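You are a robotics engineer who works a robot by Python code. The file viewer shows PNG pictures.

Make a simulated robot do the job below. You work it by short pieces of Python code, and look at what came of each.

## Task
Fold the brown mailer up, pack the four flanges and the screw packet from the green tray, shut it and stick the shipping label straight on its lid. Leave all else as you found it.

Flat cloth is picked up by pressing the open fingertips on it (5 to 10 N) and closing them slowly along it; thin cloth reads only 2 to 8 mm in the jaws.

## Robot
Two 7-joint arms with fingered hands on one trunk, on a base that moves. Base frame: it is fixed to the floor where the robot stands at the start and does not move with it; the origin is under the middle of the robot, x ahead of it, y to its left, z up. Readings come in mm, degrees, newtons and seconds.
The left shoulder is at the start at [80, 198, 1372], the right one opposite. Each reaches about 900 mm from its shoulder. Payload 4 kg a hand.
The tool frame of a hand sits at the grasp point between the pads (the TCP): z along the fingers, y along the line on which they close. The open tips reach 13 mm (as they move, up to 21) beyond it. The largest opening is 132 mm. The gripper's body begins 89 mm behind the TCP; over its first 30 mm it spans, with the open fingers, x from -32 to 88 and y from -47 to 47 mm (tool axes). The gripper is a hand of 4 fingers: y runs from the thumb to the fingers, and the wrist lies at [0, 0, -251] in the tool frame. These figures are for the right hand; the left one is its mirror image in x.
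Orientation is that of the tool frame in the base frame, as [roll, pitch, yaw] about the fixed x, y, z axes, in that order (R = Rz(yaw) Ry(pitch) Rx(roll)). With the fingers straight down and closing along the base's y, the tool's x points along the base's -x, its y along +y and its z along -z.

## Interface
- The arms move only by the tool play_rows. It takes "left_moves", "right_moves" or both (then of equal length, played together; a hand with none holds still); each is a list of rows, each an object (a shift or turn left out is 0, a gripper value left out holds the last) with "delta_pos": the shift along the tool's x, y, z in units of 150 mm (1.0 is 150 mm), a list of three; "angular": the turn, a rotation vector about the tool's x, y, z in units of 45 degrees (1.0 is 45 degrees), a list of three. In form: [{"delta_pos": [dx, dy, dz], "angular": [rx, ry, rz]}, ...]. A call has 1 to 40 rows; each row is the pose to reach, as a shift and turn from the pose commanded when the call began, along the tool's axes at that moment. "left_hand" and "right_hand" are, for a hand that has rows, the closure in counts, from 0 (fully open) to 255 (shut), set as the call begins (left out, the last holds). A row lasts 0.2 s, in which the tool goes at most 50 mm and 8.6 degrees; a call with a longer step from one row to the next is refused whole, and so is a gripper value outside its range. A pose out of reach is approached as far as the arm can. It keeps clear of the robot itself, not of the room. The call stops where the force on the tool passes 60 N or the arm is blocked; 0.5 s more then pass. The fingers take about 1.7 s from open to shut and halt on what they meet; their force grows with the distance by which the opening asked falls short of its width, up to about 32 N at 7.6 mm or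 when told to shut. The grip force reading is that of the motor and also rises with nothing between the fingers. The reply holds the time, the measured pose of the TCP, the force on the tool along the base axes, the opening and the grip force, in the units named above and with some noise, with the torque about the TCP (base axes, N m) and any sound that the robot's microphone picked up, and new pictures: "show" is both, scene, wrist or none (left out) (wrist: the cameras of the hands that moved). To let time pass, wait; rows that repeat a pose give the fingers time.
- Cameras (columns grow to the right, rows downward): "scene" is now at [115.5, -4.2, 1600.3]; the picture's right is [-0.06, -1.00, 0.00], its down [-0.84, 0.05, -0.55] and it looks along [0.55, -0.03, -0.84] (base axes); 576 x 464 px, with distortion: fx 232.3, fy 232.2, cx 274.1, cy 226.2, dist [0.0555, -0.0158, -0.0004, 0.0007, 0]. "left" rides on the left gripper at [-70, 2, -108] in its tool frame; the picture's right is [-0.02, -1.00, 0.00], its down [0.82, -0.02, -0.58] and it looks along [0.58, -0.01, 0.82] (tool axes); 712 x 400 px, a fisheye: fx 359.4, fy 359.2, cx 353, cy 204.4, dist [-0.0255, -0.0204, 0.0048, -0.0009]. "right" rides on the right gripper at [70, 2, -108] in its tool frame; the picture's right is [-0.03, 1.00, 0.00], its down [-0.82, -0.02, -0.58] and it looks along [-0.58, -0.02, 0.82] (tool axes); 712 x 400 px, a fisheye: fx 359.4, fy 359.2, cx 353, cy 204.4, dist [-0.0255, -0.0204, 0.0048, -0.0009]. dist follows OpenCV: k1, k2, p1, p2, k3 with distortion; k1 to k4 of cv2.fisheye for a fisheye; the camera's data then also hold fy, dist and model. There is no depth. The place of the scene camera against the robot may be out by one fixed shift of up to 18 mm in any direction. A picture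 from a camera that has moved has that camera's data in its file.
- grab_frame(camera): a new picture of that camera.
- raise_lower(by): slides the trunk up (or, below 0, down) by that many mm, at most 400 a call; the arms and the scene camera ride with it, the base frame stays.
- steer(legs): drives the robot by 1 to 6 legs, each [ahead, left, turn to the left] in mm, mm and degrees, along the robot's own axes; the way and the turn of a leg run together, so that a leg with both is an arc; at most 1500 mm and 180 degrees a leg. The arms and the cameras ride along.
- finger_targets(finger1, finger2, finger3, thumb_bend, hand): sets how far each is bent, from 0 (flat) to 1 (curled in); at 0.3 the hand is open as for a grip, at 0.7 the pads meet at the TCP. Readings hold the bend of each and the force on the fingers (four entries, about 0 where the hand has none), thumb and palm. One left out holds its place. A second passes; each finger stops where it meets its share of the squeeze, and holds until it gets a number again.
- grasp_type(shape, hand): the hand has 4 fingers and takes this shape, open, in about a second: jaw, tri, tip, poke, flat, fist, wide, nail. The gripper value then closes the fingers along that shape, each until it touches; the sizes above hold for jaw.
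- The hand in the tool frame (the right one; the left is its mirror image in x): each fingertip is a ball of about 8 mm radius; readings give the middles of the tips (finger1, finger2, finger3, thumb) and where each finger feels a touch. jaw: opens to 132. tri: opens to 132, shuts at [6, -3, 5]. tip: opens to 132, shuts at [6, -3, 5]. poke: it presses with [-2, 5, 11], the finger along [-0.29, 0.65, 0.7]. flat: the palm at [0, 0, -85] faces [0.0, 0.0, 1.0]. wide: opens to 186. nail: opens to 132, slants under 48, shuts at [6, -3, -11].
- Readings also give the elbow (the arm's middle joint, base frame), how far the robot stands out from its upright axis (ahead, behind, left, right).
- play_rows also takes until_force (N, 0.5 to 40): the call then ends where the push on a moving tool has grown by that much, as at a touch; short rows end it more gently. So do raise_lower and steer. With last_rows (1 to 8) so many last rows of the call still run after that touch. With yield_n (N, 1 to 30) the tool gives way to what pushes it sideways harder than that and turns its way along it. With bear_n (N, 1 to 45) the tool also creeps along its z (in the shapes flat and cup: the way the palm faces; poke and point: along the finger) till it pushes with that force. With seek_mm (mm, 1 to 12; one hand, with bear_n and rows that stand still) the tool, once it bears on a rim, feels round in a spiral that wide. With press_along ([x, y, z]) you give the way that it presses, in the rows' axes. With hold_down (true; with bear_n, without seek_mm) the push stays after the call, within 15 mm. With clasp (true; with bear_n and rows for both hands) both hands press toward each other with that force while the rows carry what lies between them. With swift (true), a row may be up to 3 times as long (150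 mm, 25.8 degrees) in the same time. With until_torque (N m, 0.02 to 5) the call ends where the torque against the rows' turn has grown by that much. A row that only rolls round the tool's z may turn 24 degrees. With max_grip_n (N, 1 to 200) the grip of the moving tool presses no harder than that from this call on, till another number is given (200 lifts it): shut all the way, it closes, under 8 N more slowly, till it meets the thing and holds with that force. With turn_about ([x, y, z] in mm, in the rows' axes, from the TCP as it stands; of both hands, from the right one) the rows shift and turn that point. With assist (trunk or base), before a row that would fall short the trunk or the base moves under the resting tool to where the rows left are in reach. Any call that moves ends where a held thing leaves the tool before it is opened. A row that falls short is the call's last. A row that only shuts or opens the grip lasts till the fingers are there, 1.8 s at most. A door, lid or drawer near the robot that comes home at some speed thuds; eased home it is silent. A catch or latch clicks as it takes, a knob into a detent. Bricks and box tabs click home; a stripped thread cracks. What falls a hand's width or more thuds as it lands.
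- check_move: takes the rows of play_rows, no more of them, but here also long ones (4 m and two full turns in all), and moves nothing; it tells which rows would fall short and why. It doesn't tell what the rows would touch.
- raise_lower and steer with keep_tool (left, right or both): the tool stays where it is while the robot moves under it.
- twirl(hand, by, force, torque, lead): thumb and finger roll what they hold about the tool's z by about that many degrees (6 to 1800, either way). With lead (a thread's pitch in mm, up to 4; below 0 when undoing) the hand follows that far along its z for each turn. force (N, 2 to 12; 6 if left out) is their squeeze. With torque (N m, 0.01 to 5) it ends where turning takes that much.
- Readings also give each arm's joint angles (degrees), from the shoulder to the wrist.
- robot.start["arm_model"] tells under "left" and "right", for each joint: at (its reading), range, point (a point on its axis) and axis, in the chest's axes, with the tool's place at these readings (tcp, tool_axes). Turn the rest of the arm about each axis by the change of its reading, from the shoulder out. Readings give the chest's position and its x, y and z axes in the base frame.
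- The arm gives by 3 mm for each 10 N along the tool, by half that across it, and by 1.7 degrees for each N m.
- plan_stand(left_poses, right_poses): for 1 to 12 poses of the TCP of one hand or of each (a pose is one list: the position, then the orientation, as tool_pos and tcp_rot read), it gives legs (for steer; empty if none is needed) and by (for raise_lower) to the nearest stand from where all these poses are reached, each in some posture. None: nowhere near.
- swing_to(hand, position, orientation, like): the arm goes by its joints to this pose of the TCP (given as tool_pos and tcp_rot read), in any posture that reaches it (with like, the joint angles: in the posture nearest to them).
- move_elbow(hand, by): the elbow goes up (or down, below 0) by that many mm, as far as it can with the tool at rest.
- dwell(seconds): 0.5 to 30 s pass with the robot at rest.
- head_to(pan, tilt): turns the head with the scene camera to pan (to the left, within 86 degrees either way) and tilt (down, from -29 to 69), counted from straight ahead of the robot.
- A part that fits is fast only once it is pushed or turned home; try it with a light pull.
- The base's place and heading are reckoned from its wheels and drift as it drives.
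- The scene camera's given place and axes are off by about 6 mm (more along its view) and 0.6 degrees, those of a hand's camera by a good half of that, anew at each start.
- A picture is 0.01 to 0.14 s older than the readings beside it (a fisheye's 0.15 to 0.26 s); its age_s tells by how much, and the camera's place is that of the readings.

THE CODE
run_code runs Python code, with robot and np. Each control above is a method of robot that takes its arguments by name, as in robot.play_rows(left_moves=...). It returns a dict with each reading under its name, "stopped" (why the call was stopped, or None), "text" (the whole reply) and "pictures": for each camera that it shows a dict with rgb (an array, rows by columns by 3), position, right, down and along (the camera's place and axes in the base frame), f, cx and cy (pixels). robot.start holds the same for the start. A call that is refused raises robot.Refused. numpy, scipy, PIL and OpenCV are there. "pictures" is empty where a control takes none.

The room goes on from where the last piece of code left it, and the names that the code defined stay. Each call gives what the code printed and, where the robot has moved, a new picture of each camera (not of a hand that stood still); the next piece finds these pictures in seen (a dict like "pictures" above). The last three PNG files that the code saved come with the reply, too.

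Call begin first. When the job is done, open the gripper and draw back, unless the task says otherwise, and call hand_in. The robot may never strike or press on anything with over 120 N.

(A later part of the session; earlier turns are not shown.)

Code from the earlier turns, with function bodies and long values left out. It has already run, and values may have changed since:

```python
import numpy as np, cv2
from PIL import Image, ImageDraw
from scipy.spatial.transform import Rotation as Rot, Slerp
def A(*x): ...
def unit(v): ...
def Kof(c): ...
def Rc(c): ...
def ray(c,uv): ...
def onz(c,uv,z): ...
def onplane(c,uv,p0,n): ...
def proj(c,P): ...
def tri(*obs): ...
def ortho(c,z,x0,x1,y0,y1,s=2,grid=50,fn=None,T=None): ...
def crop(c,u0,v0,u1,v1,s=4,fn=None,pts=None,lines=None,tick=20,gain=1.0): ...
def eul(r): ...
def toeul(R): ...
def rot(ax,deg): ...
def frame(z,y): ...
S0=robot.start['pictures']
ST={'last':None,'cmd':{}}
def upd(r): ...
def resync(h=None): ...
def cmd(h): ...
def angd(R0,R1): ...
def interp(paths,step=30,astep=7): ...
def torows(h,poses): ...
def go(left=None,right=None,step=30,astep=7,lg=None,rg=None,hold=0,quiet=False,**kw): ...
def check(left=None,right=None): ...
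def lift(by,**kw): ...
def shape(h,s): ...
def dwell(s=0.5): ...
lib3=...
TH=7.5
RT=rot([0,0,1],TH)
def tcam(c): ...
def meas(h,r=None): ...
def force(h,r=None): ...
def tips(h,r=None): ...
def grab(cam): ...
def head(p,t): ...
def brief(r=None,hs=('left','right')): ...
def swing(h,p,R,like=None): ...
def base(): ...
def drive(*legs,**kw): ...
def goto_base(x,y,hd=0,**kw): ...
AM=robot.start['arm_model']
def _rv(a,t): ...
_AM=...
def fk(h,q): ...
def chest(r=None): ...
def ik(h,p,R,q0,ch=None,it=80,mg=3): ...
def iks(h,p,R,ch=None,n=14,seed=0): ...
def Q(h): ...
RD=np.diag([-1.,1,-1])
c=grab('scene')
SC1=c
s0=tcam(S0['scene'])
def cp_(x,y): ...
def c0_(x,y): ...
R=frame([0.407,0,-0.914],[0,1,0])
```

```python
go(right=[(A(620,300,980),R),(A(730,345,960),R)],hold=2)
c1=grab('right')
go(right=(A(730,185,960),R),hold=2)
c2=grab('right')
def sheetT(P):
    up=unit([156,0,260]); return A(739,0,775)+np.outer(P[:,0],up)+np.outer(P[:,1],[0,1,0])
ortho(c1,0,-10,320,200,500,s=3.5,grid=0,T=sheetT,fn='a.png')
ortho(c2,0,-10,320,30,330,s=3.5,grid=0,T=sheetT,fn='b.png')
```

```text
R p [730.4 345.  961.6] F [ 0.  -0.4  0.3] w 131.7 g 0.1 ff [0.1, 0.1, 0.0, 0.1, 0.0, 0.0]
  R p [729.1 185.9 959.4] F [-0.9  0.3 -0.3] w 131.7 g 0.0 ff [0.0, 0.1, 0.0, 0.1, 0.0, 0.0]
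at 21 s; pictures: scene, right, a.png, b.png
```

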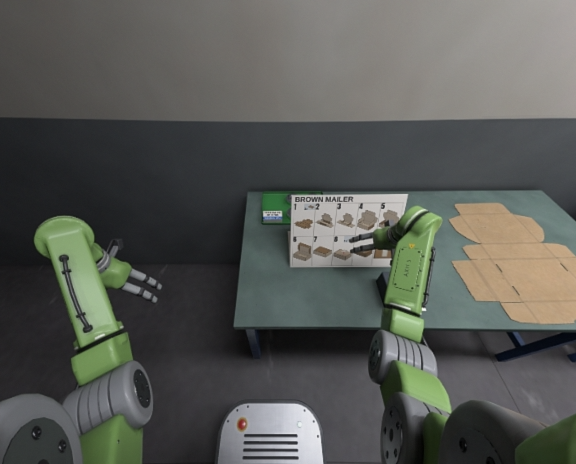

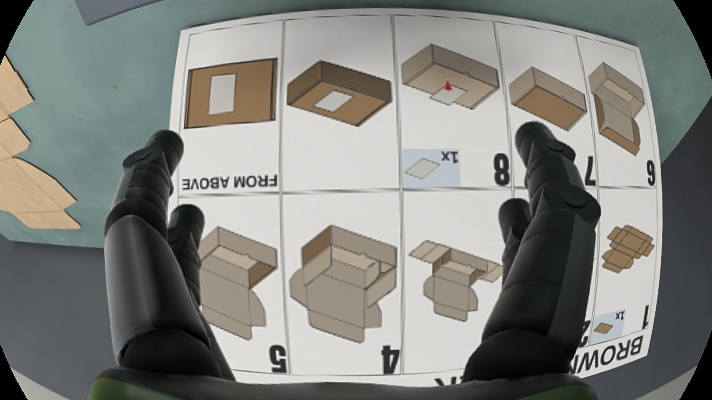

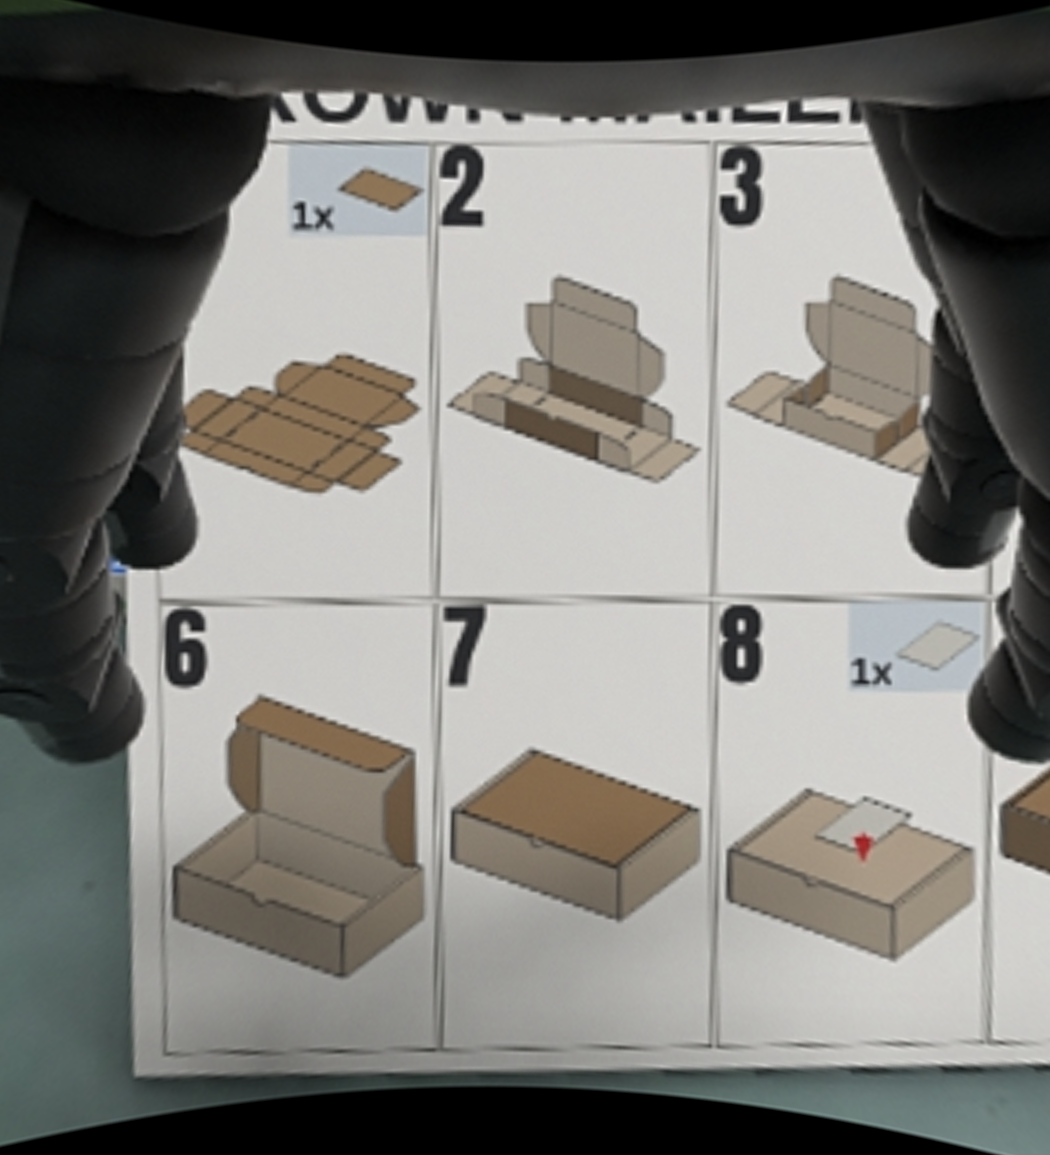

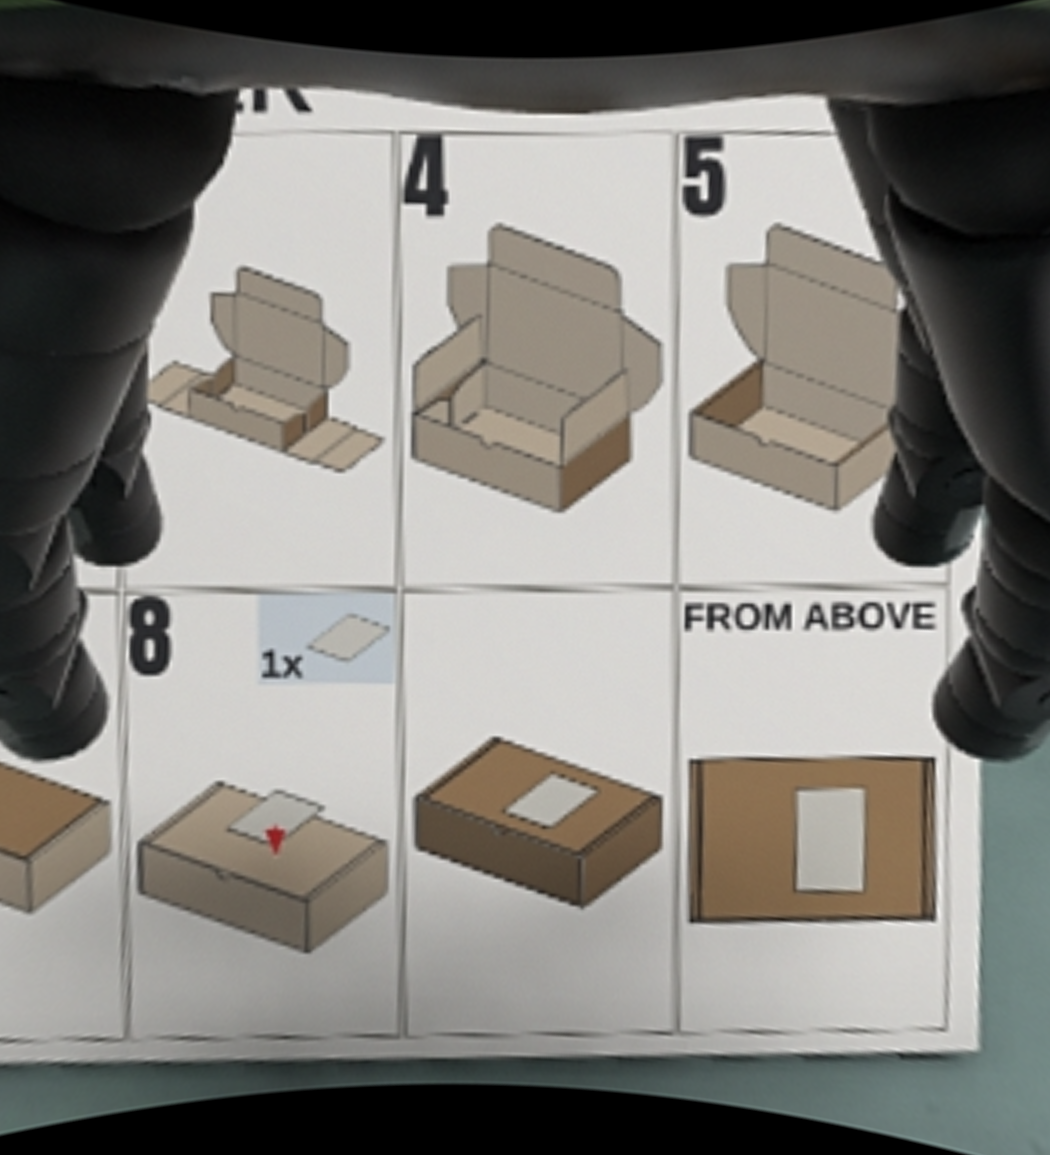

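```python
go(right=(A(560,200,990),RD))
goto_base(130,300)
c3=grab('right'); 
go(right=(A(500,95,985),RD),hold=2); c4=grab('right'); sc=head(-15,55)
crop(c3,300,0,712,400,s=2.5,fn='a.png')
crop(c4,150,0,560,400,s=2.5,fn='b.png')
```

```text
!! off right 3.7 0.1
  R p [557.6 202.7 990.9] F [0.1 0.6 0.5] w 131.7 g 0.0 ff [0.0, 0.0, 0.1, 0.0, 0.0, 0.0]
base [127.3 303.5   0. ] None
  !! off right 3.5 0.0
  R p [500.5  95.7 988.4] F [ 0.8 -0.1 -0.4] w 131.7 g 0.0 ff [0.0, 0.1, 0.1, 0.0, 0.0, 0.0]
at 29 s; pictures: scene, right, left, a.png, b.png
```

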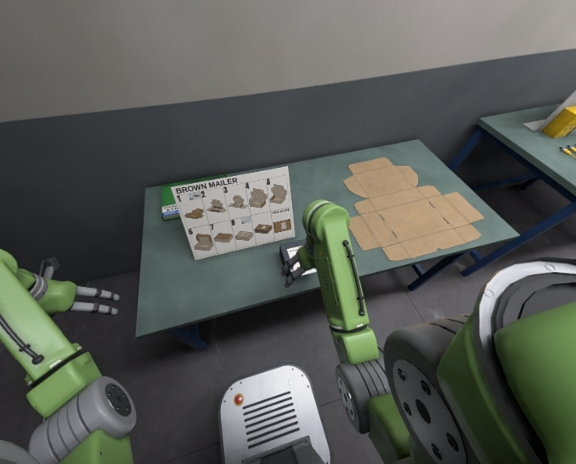

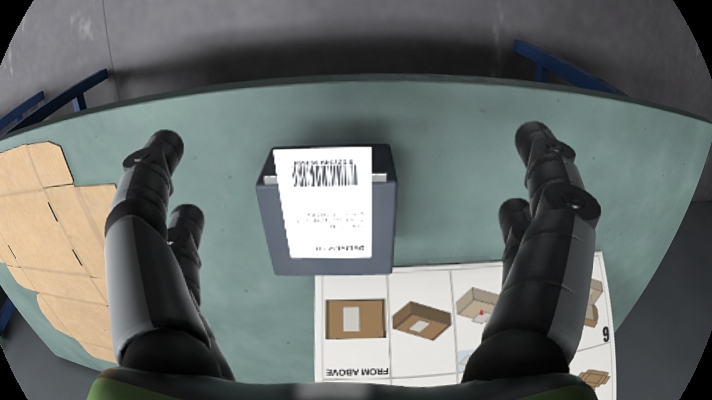

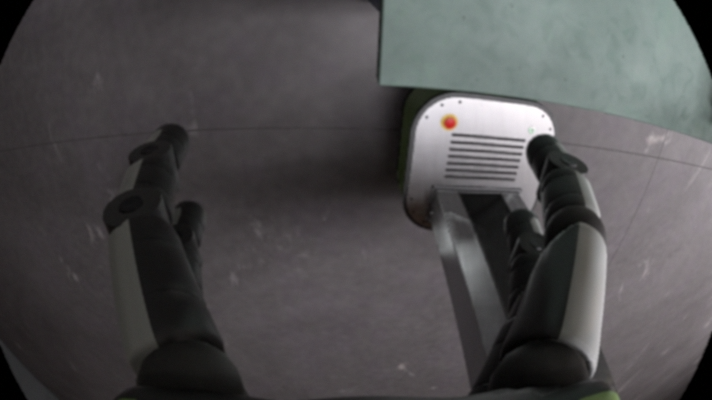

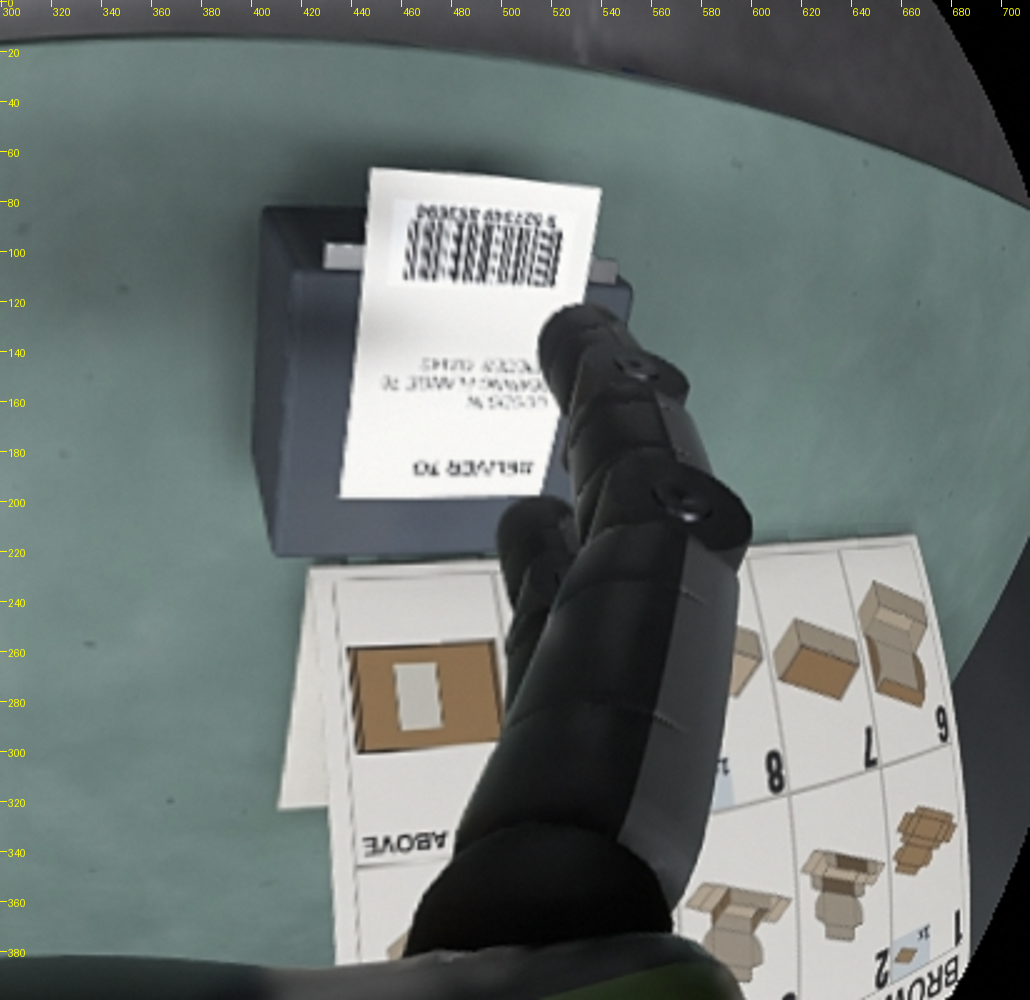

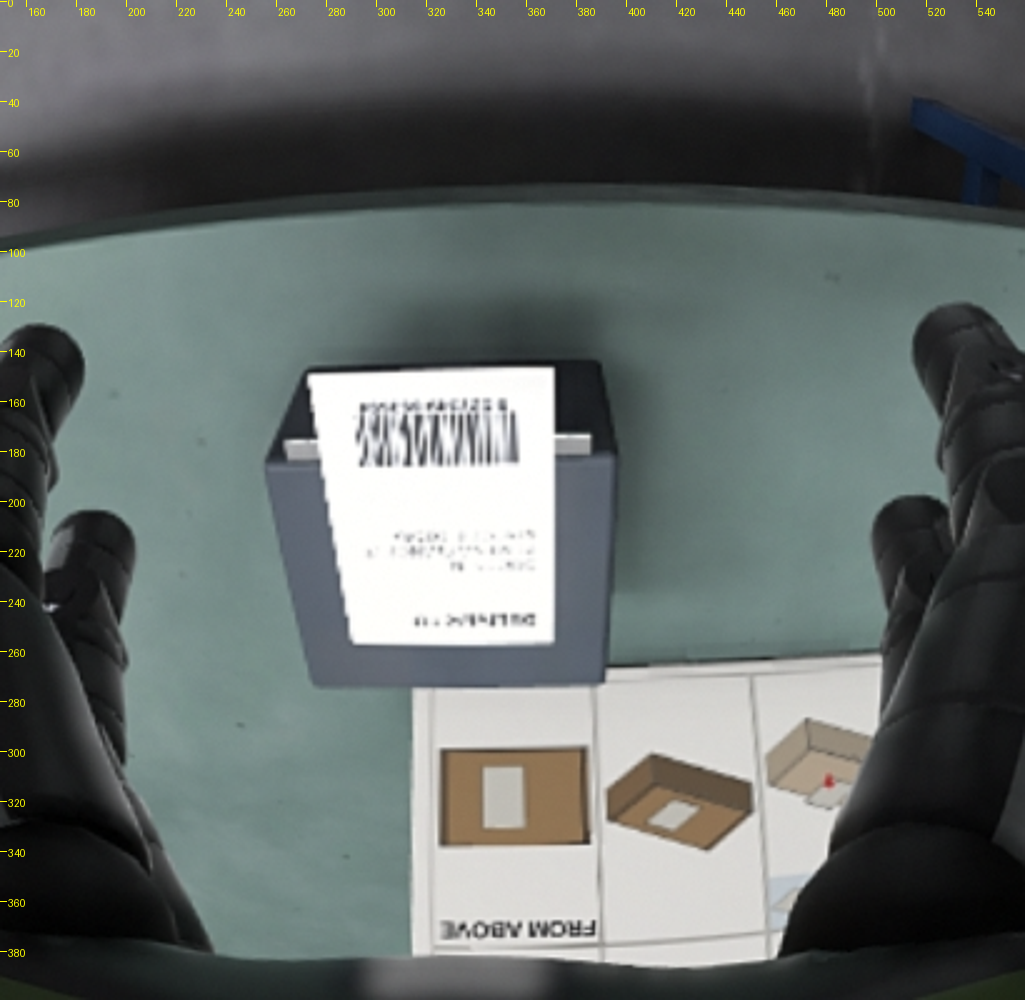

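```python
go(right=(A(500,0,985),RD))
goto_base(130,-490)
sc=head(0,55); SC2=sc
ortho(sc,770,480,1240,-900,-100,s=1.5,grid=50,fn='a.png')
brief()
```

```text
R p [500.5  -0.3 984.8] F [ 0.8 -1.3  0.4] w 131.7 g 0.1 ff [0.0, 0.1, 0.1, 0.1, 0.1, 0.0]
base [ 124.5 -478.1   -0.5] None
  L p [ 539.   -92.5 1007.5] F [-0.1  0.  -0.5] w 131.8 g 0.1 ff [0.1, 0.1, 0.0, 0.0, 0.0, 0.0]
  R p [ 494.2 -786.4  984. ] F [-0.3 -0.2 -0.4] w 131.7 g 0.1 ff [0.1, 0.1, 0.0, 0.0, 0.0, 0.1]
at 36 s; pictures: scene, right, left, a.png
```

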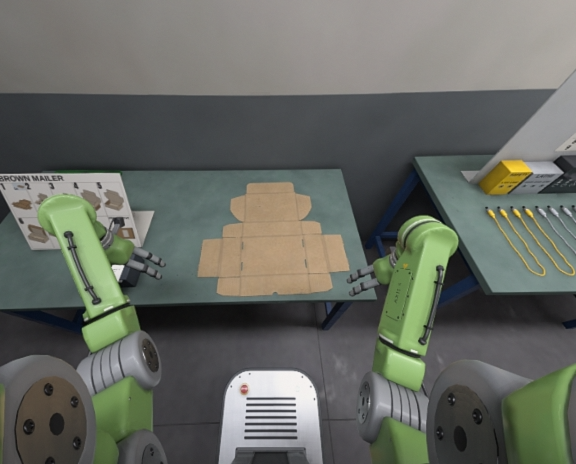

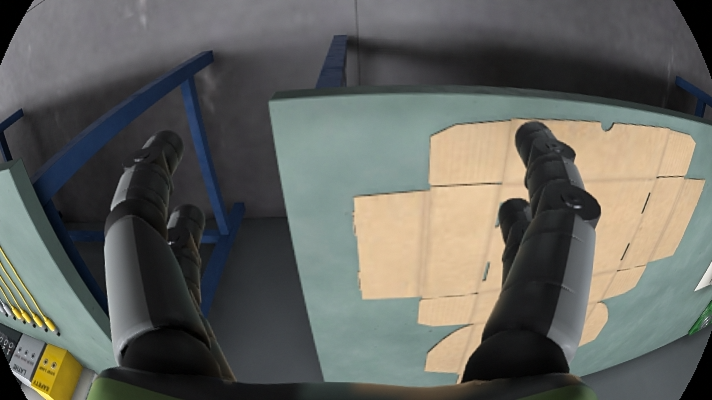

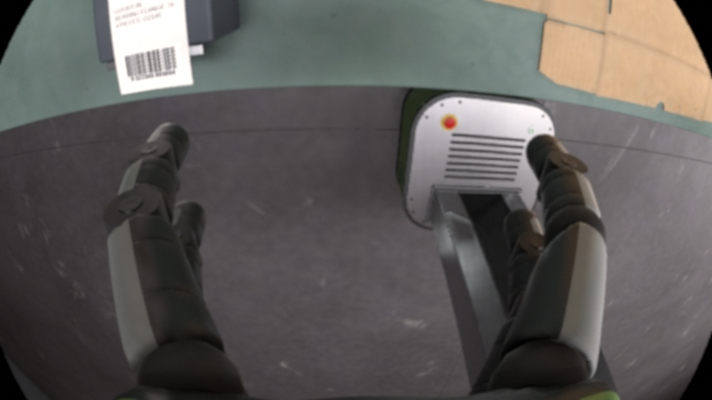

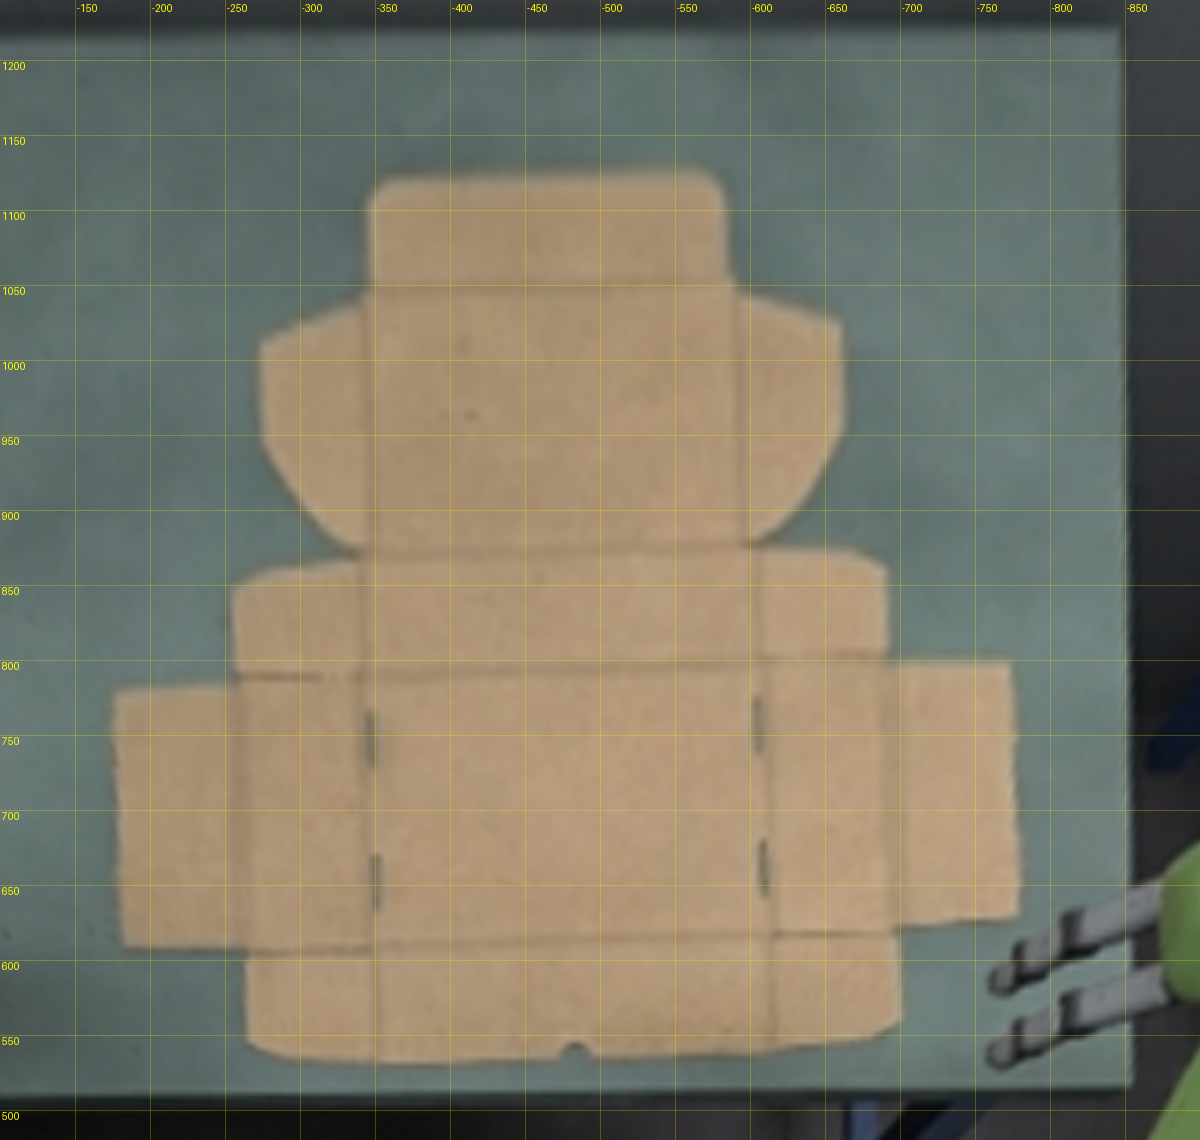

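```python
print('leg',onz(SC2,[(326,329),(78,329)],0),'base',onz(SC2,[(270,371),(218,420),(323,420)],300))
go(right=(A(555,-770,830),RD),rg=255,hold=4)
print(ST['last']['right_fingertips'],ST['last']['chest position'])
r=go(right=(A(555,-770,755),RD),until_force=2,step=5)
print(tips('right')); print(r['text'])
dwell(0.5); brief(); print(tips('right'))
go(right=(A(555,-770,880),RD),rg=0)
```

```text
leg [[ 568.2 -816.6    0. ]
 [ 598.9  765.8    0. ]] base [[ 326.2 -458.6  300. ]
 [ 154.3 -234.   300. ]
 [ 149.3 -687.1  300. ]]
  !! off right 4.2 0.3
  R p [ 553.1 -773.1  827.9] F [0.4 0.9 0. ] w 79.9 g 0.0 ff [0.1, 0.0, 0.0, 0.0, 0.0, 0.1]
[[17.9, 45.3, 6.4], [-18.2, 45.8, 6.2], [-18.0, -46.0, 6.3], [18.9, -48.5, 6.3]] [190.1, -455.2, 1396.3]
STOPPED: stopped in row 9 (right hand): the force on the tool changed by as much as was asked; the commanded pose now lies on the row's line, as far along as the tool got
  TEXT: stopped in row 9 (right hand): the force on the tool changed by as much as was asked; the commanded pose now lies on the row's line, as far along as the tool got
  R p [ 556.1 -770.3  795.4] F [ 0.5 -0.1  2.2] w 0.2 g 1.5 ff [0.0, 0.0, 0.0, 0.0, 0.1, 0.0]
[[ 538.  -763.4  789.6]
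 [ 574.  -763.4  788.9]
 [ 574.3 -776.7  788.6]
 [ 538.1 -779.1  789.8]]
time: 41.0
left_tool_pos: [547.6, -21.5, 1008.0]
left_tcp_rot: [180.0, 0.0, -173.1]
left_ft_force: [-1.1, 0.5, 0.3]
left_wrist_torque: [-0.02, -0.01, -0.01]
left_grip_width: 131.8
left_finger_force: 0.1
left_shape: jaw
left_bend: [0.3, 0.3, 0.3, 0.3]
left_finger forces: [0.0, 0.0, 0.1, 0.0, 0.0, 0.0]
left_fingertips: [[-17.4, 74.6, 5.2], [18.7, 74.3, 4.7], [18.3, -74.4, 5.1], [-18.3, -73.8, 5.0]]
left_joint angles: [29.9, -21.8, 71.2, 66.5, 67.3, -156.4, 127.3]
left_elbow: [312.2, -197.2, 1161.2]
right_tool_pos: [651.9, -691.1, 795.4]
right_tcp_rot: [179.8, -0.1, -172.2]
right_ft_force: [0.5, 0.0, 2.2]
right_wrist_torque: [-0.05, -0.02, -0.03]
right_grip_width: 0.2
right_finger_force: 1.5
right_shape: jaw
right_bend: [0.7, 0.7, 0.7, 0.7]
right_finger forces: [0.0, 0.0, 0.0, 0.0, 0.1, 0.0]
right_fingertips: [[18.1, 7.0, 5.9], [-17.9, 6.8, 6.5], [-18.2, -6.5, 6.7], [18.1, -8.7, 5.6]]
right_joint angles: [14.9, -7.9, 23.8, 75.1, 144.2, 110.8, 38.3]
right_elbow: [348.4, -650.1, 1077.1]
right joints allow a turn about the tool's z of: [130.0, -210.0]
trunk travel left (down, up): [-806.0, 34.0]
robot x, y, heading: [185.9, -457.9, 7.0]
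stands out: [505.0, 275.0, 470.0, 351.0]
chest position: [189.7, -455.1, 1395.9]
chest axes: [[0.9926, 0.1211, -0.002], [-0.1211, 0.9926, 0.0], [0.002, 0.0003, 1.0]]
head pan, tilt: [-0.1, 54.9]
stopped in row 9 (right hand): the force on the tool changed by as much as was asked; the commanded pose now lies on the row's line, as far along as the tool got
  L p [ 539.6  -92.5 1008.1] F [-1.  -0.7  0.3] w 131.8 g 0.0 ff [0.1, 0.0, 0.0, 0.1, 0.1, 0.0]
  R p [ 555.8 -769.7  795.7] F [-0.3 -0.8  1.1] w 0.2 g 32.0 ff [0.0, 0.0, 0.1, 0.0, 0.0, 0.0]
[[ 537.5 -765.7  791. ]
 [ 573.6 -765.1  790.7]
 [ 573.7 -773.9  790.7]
 [ 537.4 -775.4  792.2]]
  R p [ 553.6 -770.4  879.7] F [ 0.  -0.6 -0.3] w 131.6 g 0.1 ff [0.0, 0.0, 0.0, 0.0, 0.1, 0.0]
at 43 s; pictures: scene, right
```

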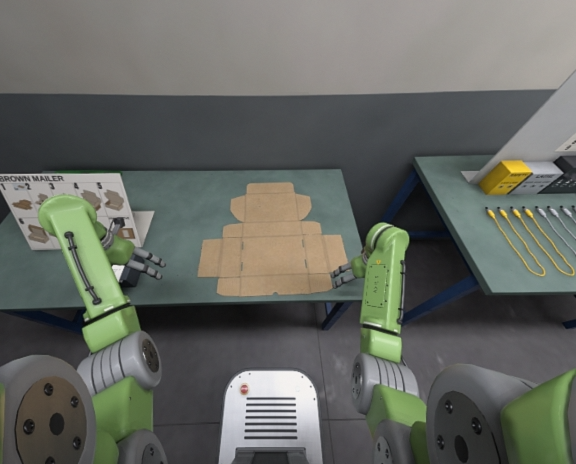

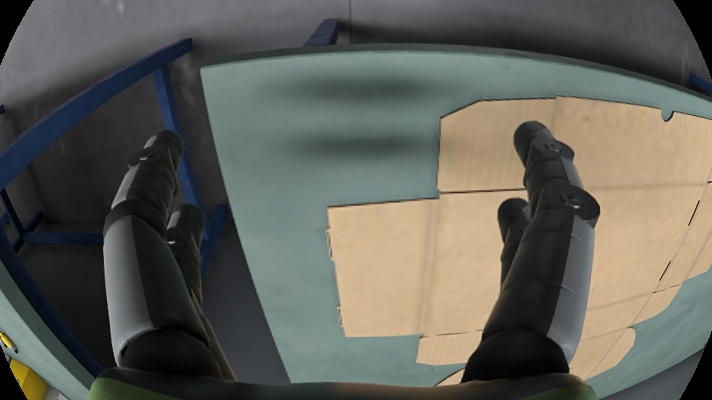

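```python
ZT=781.0
go(right=(A(555,-740,900),RD),quiet=True)
goto_base(250,-478,-0.5)
CS=[]
for p in [(660,-690),(660,-560),(660,-430)]:
    go(right=(A(*p,900),RD),hold=2); CS.append(grab('right'))
print(Q('right'),Q('left'))
for i,c in enumerate(CS):
    y=c['position'][1]
    ortho(c,ZT+2,560,900,y-170,y+170,s=3,grid=20,fn='abc'[i]+'.png')
```

```text
base [ 252.3 -477.3   -0.3] None
  R p [ 657.6 -689.2  899.3] F [-0.   0.4  0.1] w 132.3 g 0.0 ff [0.1, 0.0, 0.1, 0.0, 0.0, 0.0]
  !! off right 3.9 0.4
  R p [ 659.6 -556.2  900.2] F [-0.   0.5  0. ] w 132.3 g 0.0 ff [0.1, 0.0, 0.0, 0.0, 0.0, 0.0]
  !! off right 4.7 0.2
  R p [ 660.3 -432.6  903.9] F [0.1 0.3 0.6] w 132.3 g 0.2 ff [0.0, 0.1, 0.0, 0.0, 0.1, 0.0]
[-36.4  -1.1  28.7  80.3 127.9 137.7  73.9] [  29.9  -21.8   71.2   66.5   67.2 -156.3  127.3]
at 51 s; pictures: scene, right, left, a.png, b.png, c.png
```

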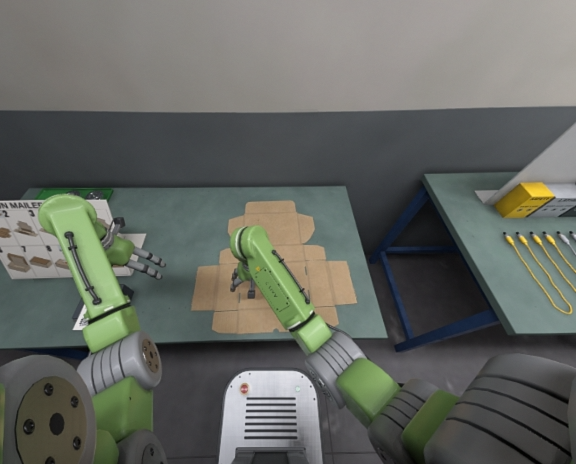

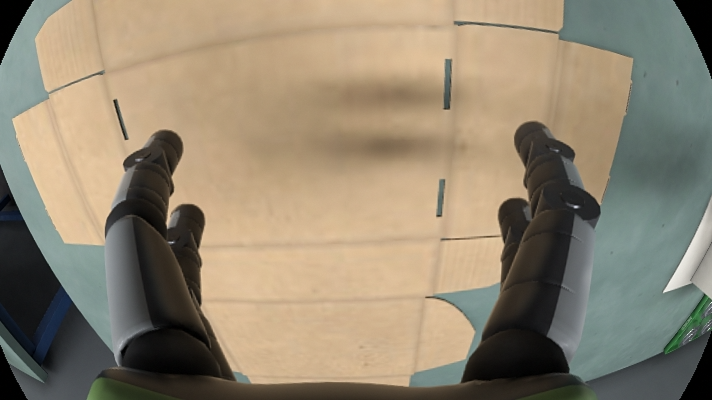

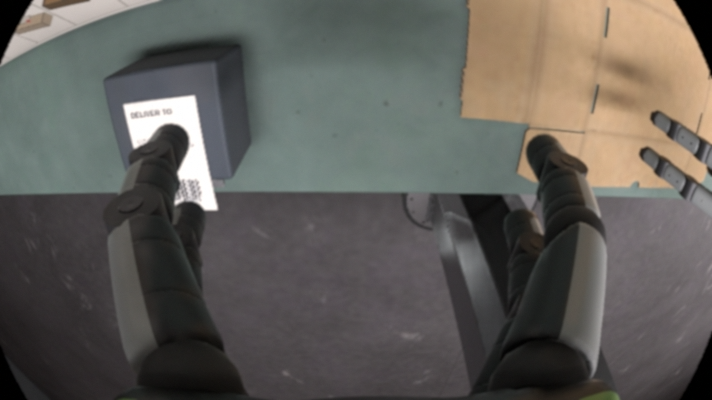

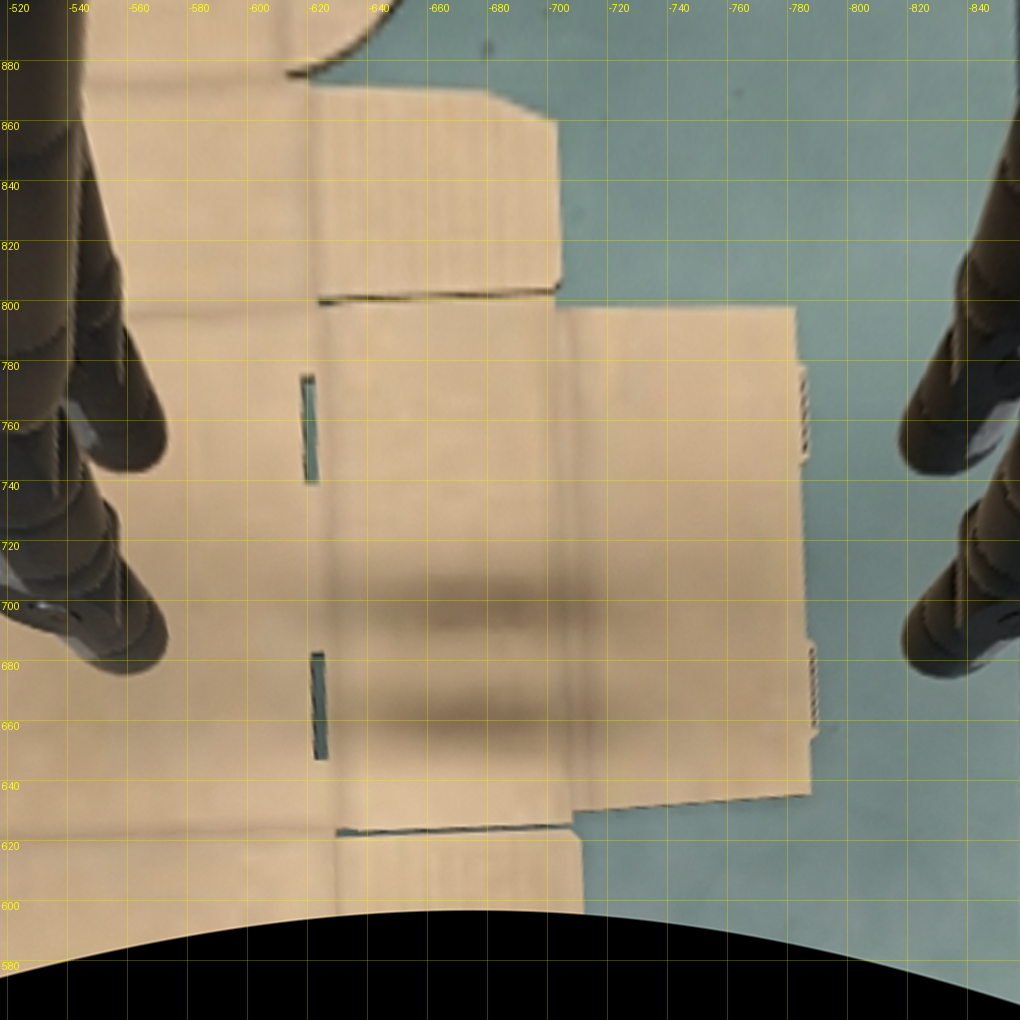

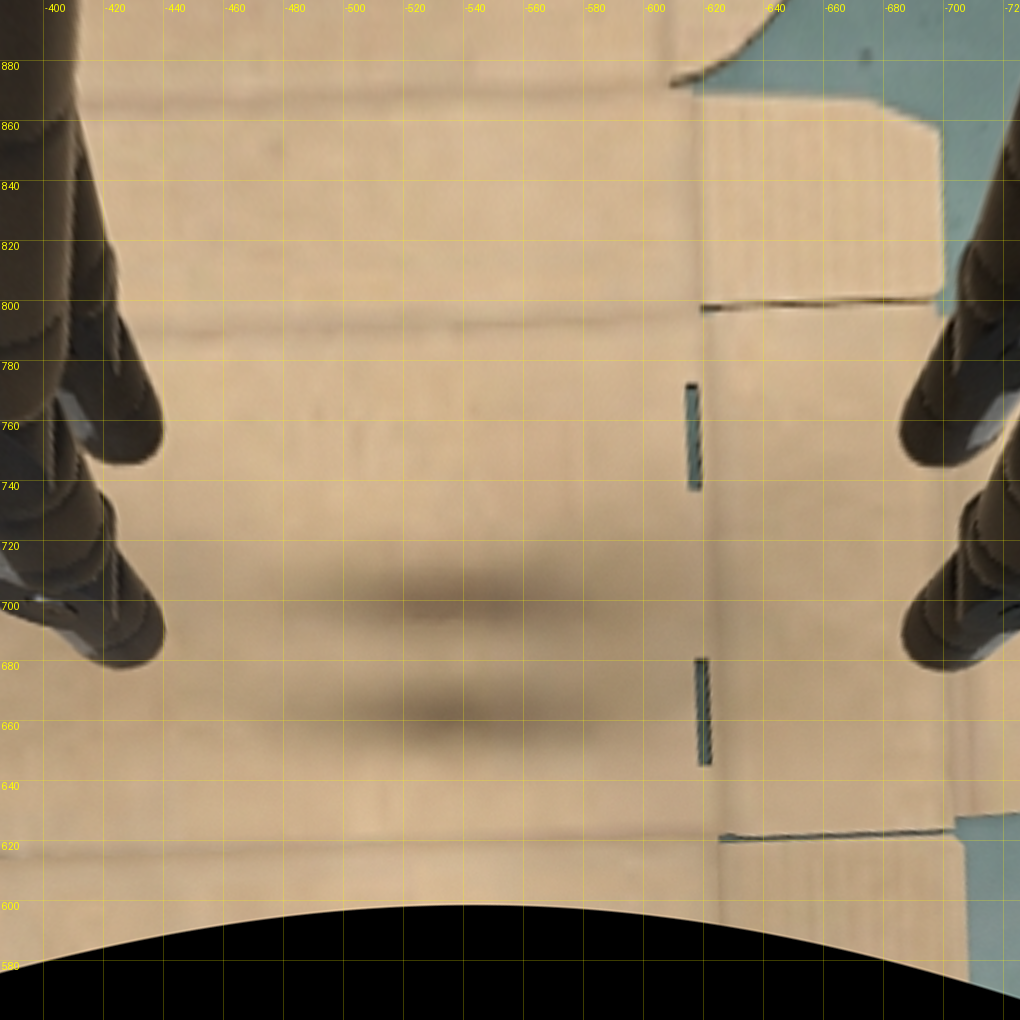

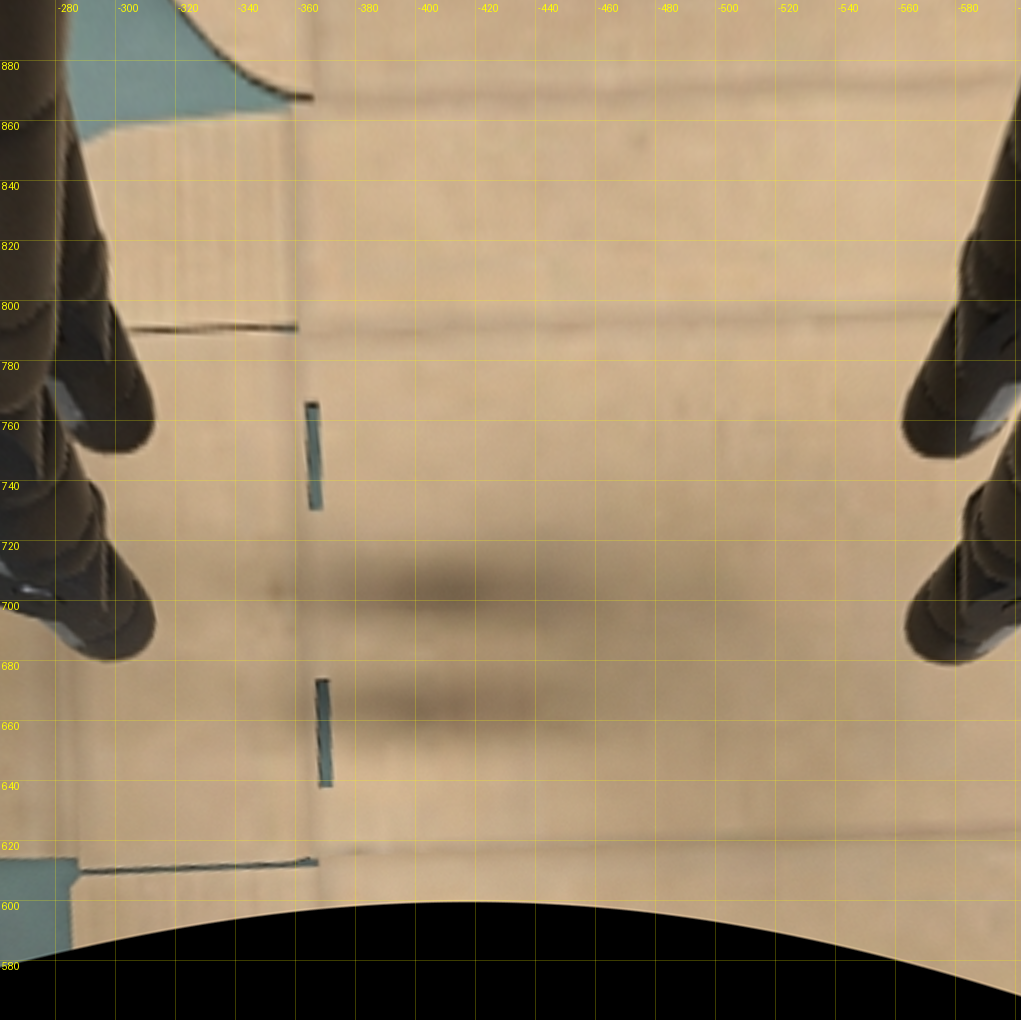

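```python
print(tri((CS[0],proj(CS[0],A(665,-624.3,783))),(CS[1],proj(CS[1],A(663,-620,783)))))
for i in range(3):
    dwell(0.5); print(meas('right')[0], ST['last']['chest position'])
resync()
go(right=(A(700,-495,810),RD),rg=240,hold=6)
dwell(0.5); print(meas('right')[0])
r=go(right=(A(700,-495,765),RD),until_force=5,step=3)
print(tips('right')); print(r['text'][r['text'].find('right_tool'):])
dwell(0.5); brief(); print(tips('right'))
go(right=(A(700,-495,840),RD))
```

```text
(array([ 666.5, -622.2,  775.5]), [1.4, 1.4])
[ 660.5 -432.2  903.8] [312.8, -438.0, 1396.2]
[ 660.5 -432.2  903.8] [312.8, -438.0, 1396.2]
[ 660.4 -432.3  903.8] [312.7, -438.1, 1396.2]
  !! off right 3.6 0.3
  R p [ 697.  -496.   808.3] F [-0.2 -0.6  0.7] w 10.4 g 0.0 ff [0.0, 0.0, 0.0, 0.0, 0.0, 0.0]
[ 697.  -496.   808.4]
STOPPED: stopped in row 6 (right hand): the force on the tool changed by as much as was asked; the commanded pose now lies on the row's line, as far along as the tool got
  TEXT: stopped in row 6 (right hand): the force on the tool changed by as much as was asked; the commanded pose now lies on the row's line, as far along as the tool got
  R p [ 699.5 -495.8  796.2] F [-0.3 -0.2  0.5] w 8.0 g 0.0 ff [0.0, 0.0, 0.1, 0.1, 0.0, 0.0]
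[[ 681.  -483.9  791.4]
 [ 718.  -483.8  790.9]
 [ 717.4 -507.5  790.9]
 [ 681.7 -507.5  790.8]]
right_tool_pos: [758.2, -400.3, 796.2]
right_tcp_rot: [179.8, -0.1, -172.6]
right_ft_force: [-0.3, -0.2, 0.5]
right_wrist_torque: [0.01, -0.01, 0.0]
right_grip_width: 8.0
right_finger_force: 0.0
right_shape: jaw
right_bend: [0.68, 0.68, 0.68, 0.68]
right_finger forces: [0.0, 0.0, 0.1, 0.1, 0.0, 0.0]
right_fingertips: [[18.5, 11.9, 4.9], [-18.5, 12.1, 5.3], [-18.0, -11.6, 5.2], [17.7, -11.7, 5.4]]
right_joint angles: [-26.1, 5.0, 14.0, 71.7, 144.5, 110.4, 80.1]
right_elbow: [501.2, -566.8, 1082.2]
right joints allow a turn about the tool's z of: [90.0, -250.0]
trunk travel left (down, up): [-806.0, 34.0]
robot x, y, heading: [312.3, -440.4, 7.2]
stands out: [505.0, 275.0, 471.0, 287.0]
chest position: [313.5, -438.7, 1396.6]
chest axes: [[0.9922, 0.1246, -0.0022], [-0.1246, 0.9922, -0.001], [0.002, 0.0013, 1.0]]
head pan, tilt: [-0.1, 54.9]
stopped in row 6 (right hand): the force on the tool changed by as much as was asked; the commanded pose now lies on the row's line, as far along as the tool got
  L p [ 663.3  -91.7 1007.9] F [-0.2 -0.5 -0.5] w 131.8 g 0.1 ff [0.0, 0.1, 0.0, 0.0, 0.0, 0.0]
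  R p [ 699.3 -495.9  796.3] F [-0.1  0.   0.1] w 8.0 g 0.1 ff [0.1, 0.0, 0.0, 0.0, 0.0, 0.0]
[[ 680.8 -484.   791.5]
 [ 717.8 -483.8  791.1]
 [ 717.2 -507.5  791. ]
 [ 681.5 -507.6  790.8]]
  R p [ 702.4 -494.6  838.7] F [ 0.  -0.5  0.9] w 8.0 g 0.1 ff [0.0, 0.0, 0.1, 0.1, 0.0, 0.1]
at 58 s; pictures: scene, right
```

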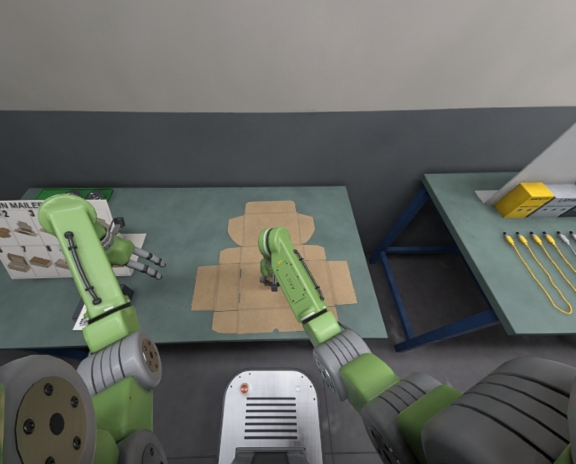

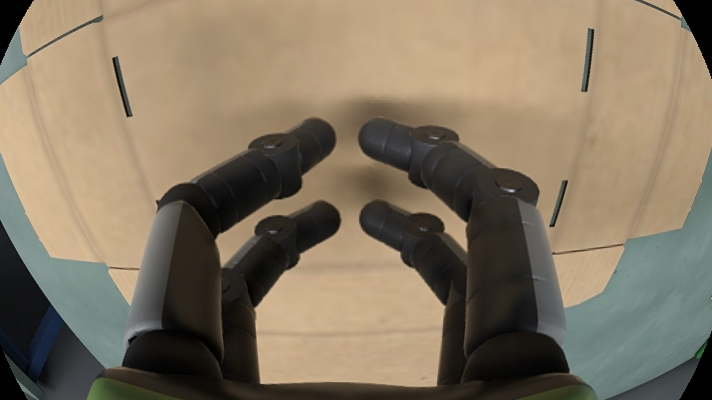

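```python
go(right=(A(700,-495,805),RD),quiet=True)
for z in (799,796,794,792):
    r=go(right=(A(700,-495,z),RD),hold=3); print(z, cmd('right')[0])
print([l for l in r['text'].split('\n') if 'touch' in l or 'mean' in l])
go(right=(A(690,-520,900),RD))
ims=[]
for s,g in (('nail',180),('nail',255),('poke',None),('flat',None)):
    r=shape('right',s)
    if g is not None: r=go(rg=g,hold=8,quiet=True)
    print(s,g,r['right_fingertips'],r['right_bend'],r['right_grip_width'])
    ims.append(grab('right')['rgb'])
Image.fromarray(np.vstack([np.hstack(ims[:2]),np.hstack(ims[2:])])).save('a.png')
```

```text
R p [ 699.6 -495.3  800. ] F [-0.1 -0.5  0.5] w 8.0 g 0.1 ff [0.0, 0.0, 0.0, 0.1, 0.0, 0.0]
799 [ 700. -495.  799.]
  R p [ 701.1 -494.8  796.9] F [-1.  -0.1  3.1] w 8.1 g 0.1 ff [0.0, 1.1, 0.0, 0.1, 1.7, 0.0]
796 [ 700. -495.  796.]
  R p [ 701.4 -494.9  796.8] F [-1.8 -0.3  4.8] w 8.5 g 0.1 ff [0.1, 3.0, 1.0, 0.0, 0.4, 0.0]
794 [ 700. -495.  794.]
  R p [ 701.5 -494.6  796.9] F [-3.2 -1.1 11.8] w 7.9 g 0.1 ff [3.7, 3.3, 3.9, 0.0, 0.9, 0.1]
792 [ 700. -495.  792.]
['left_mean force: [0.26, 0.05, 0.0]', 'right_mean force: [-2.72, -1.55, 10.04]', 'right_touch: [[18.8, 9.6, 13.8], [-18.1, 9.9, 13.3], [-18.5, -8.5, 14.0], [17.4, -13.7, 14.2]]']
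  !! off right 3.3 0.5
  R p [ 690.2 -516.7  900.4] F [-0.1  0.3  0.5] w 6.9 g 0.1 ff [0.0, 0.0, 0.0, 0.1, 0.1, 0.0]
nail 180 [[18.5, 27.6, -11.6], [-18.2, 26.7, -10.5], [-17.8, -27.3, -11.4], [19.8, -27.2, -10.8]] [0.63, 0.63, 0.63, 0.47] 38.7
nail 255 [[18.0, 3.7, -11.7], [-17.0, 4.4, -11.0], [-18.9, -5.1, -10.8], [19.1, -5.5, -12.4]] [0.77, 0.76, 0.76, 0.87] 0.1
poke None [[18.4, 9.4, -31.8], [-17.7, 10.0, -31.0], [-17.8, -8.7, -29.9], [0.9, 3.8, 5.5]] [0.8, 0.8, 0.81, 0.31] 0.1
flat None [[18.9, 19.7, 14.2], [-17.8, 9.3, 14.2], [-17.6, -10.8, 14.4], [8.8, 24.2, 0.9]] [0.59, 0.64, 0.64, 0.3] 0.1
at 81 s; pictures: scene, right, a.png
```

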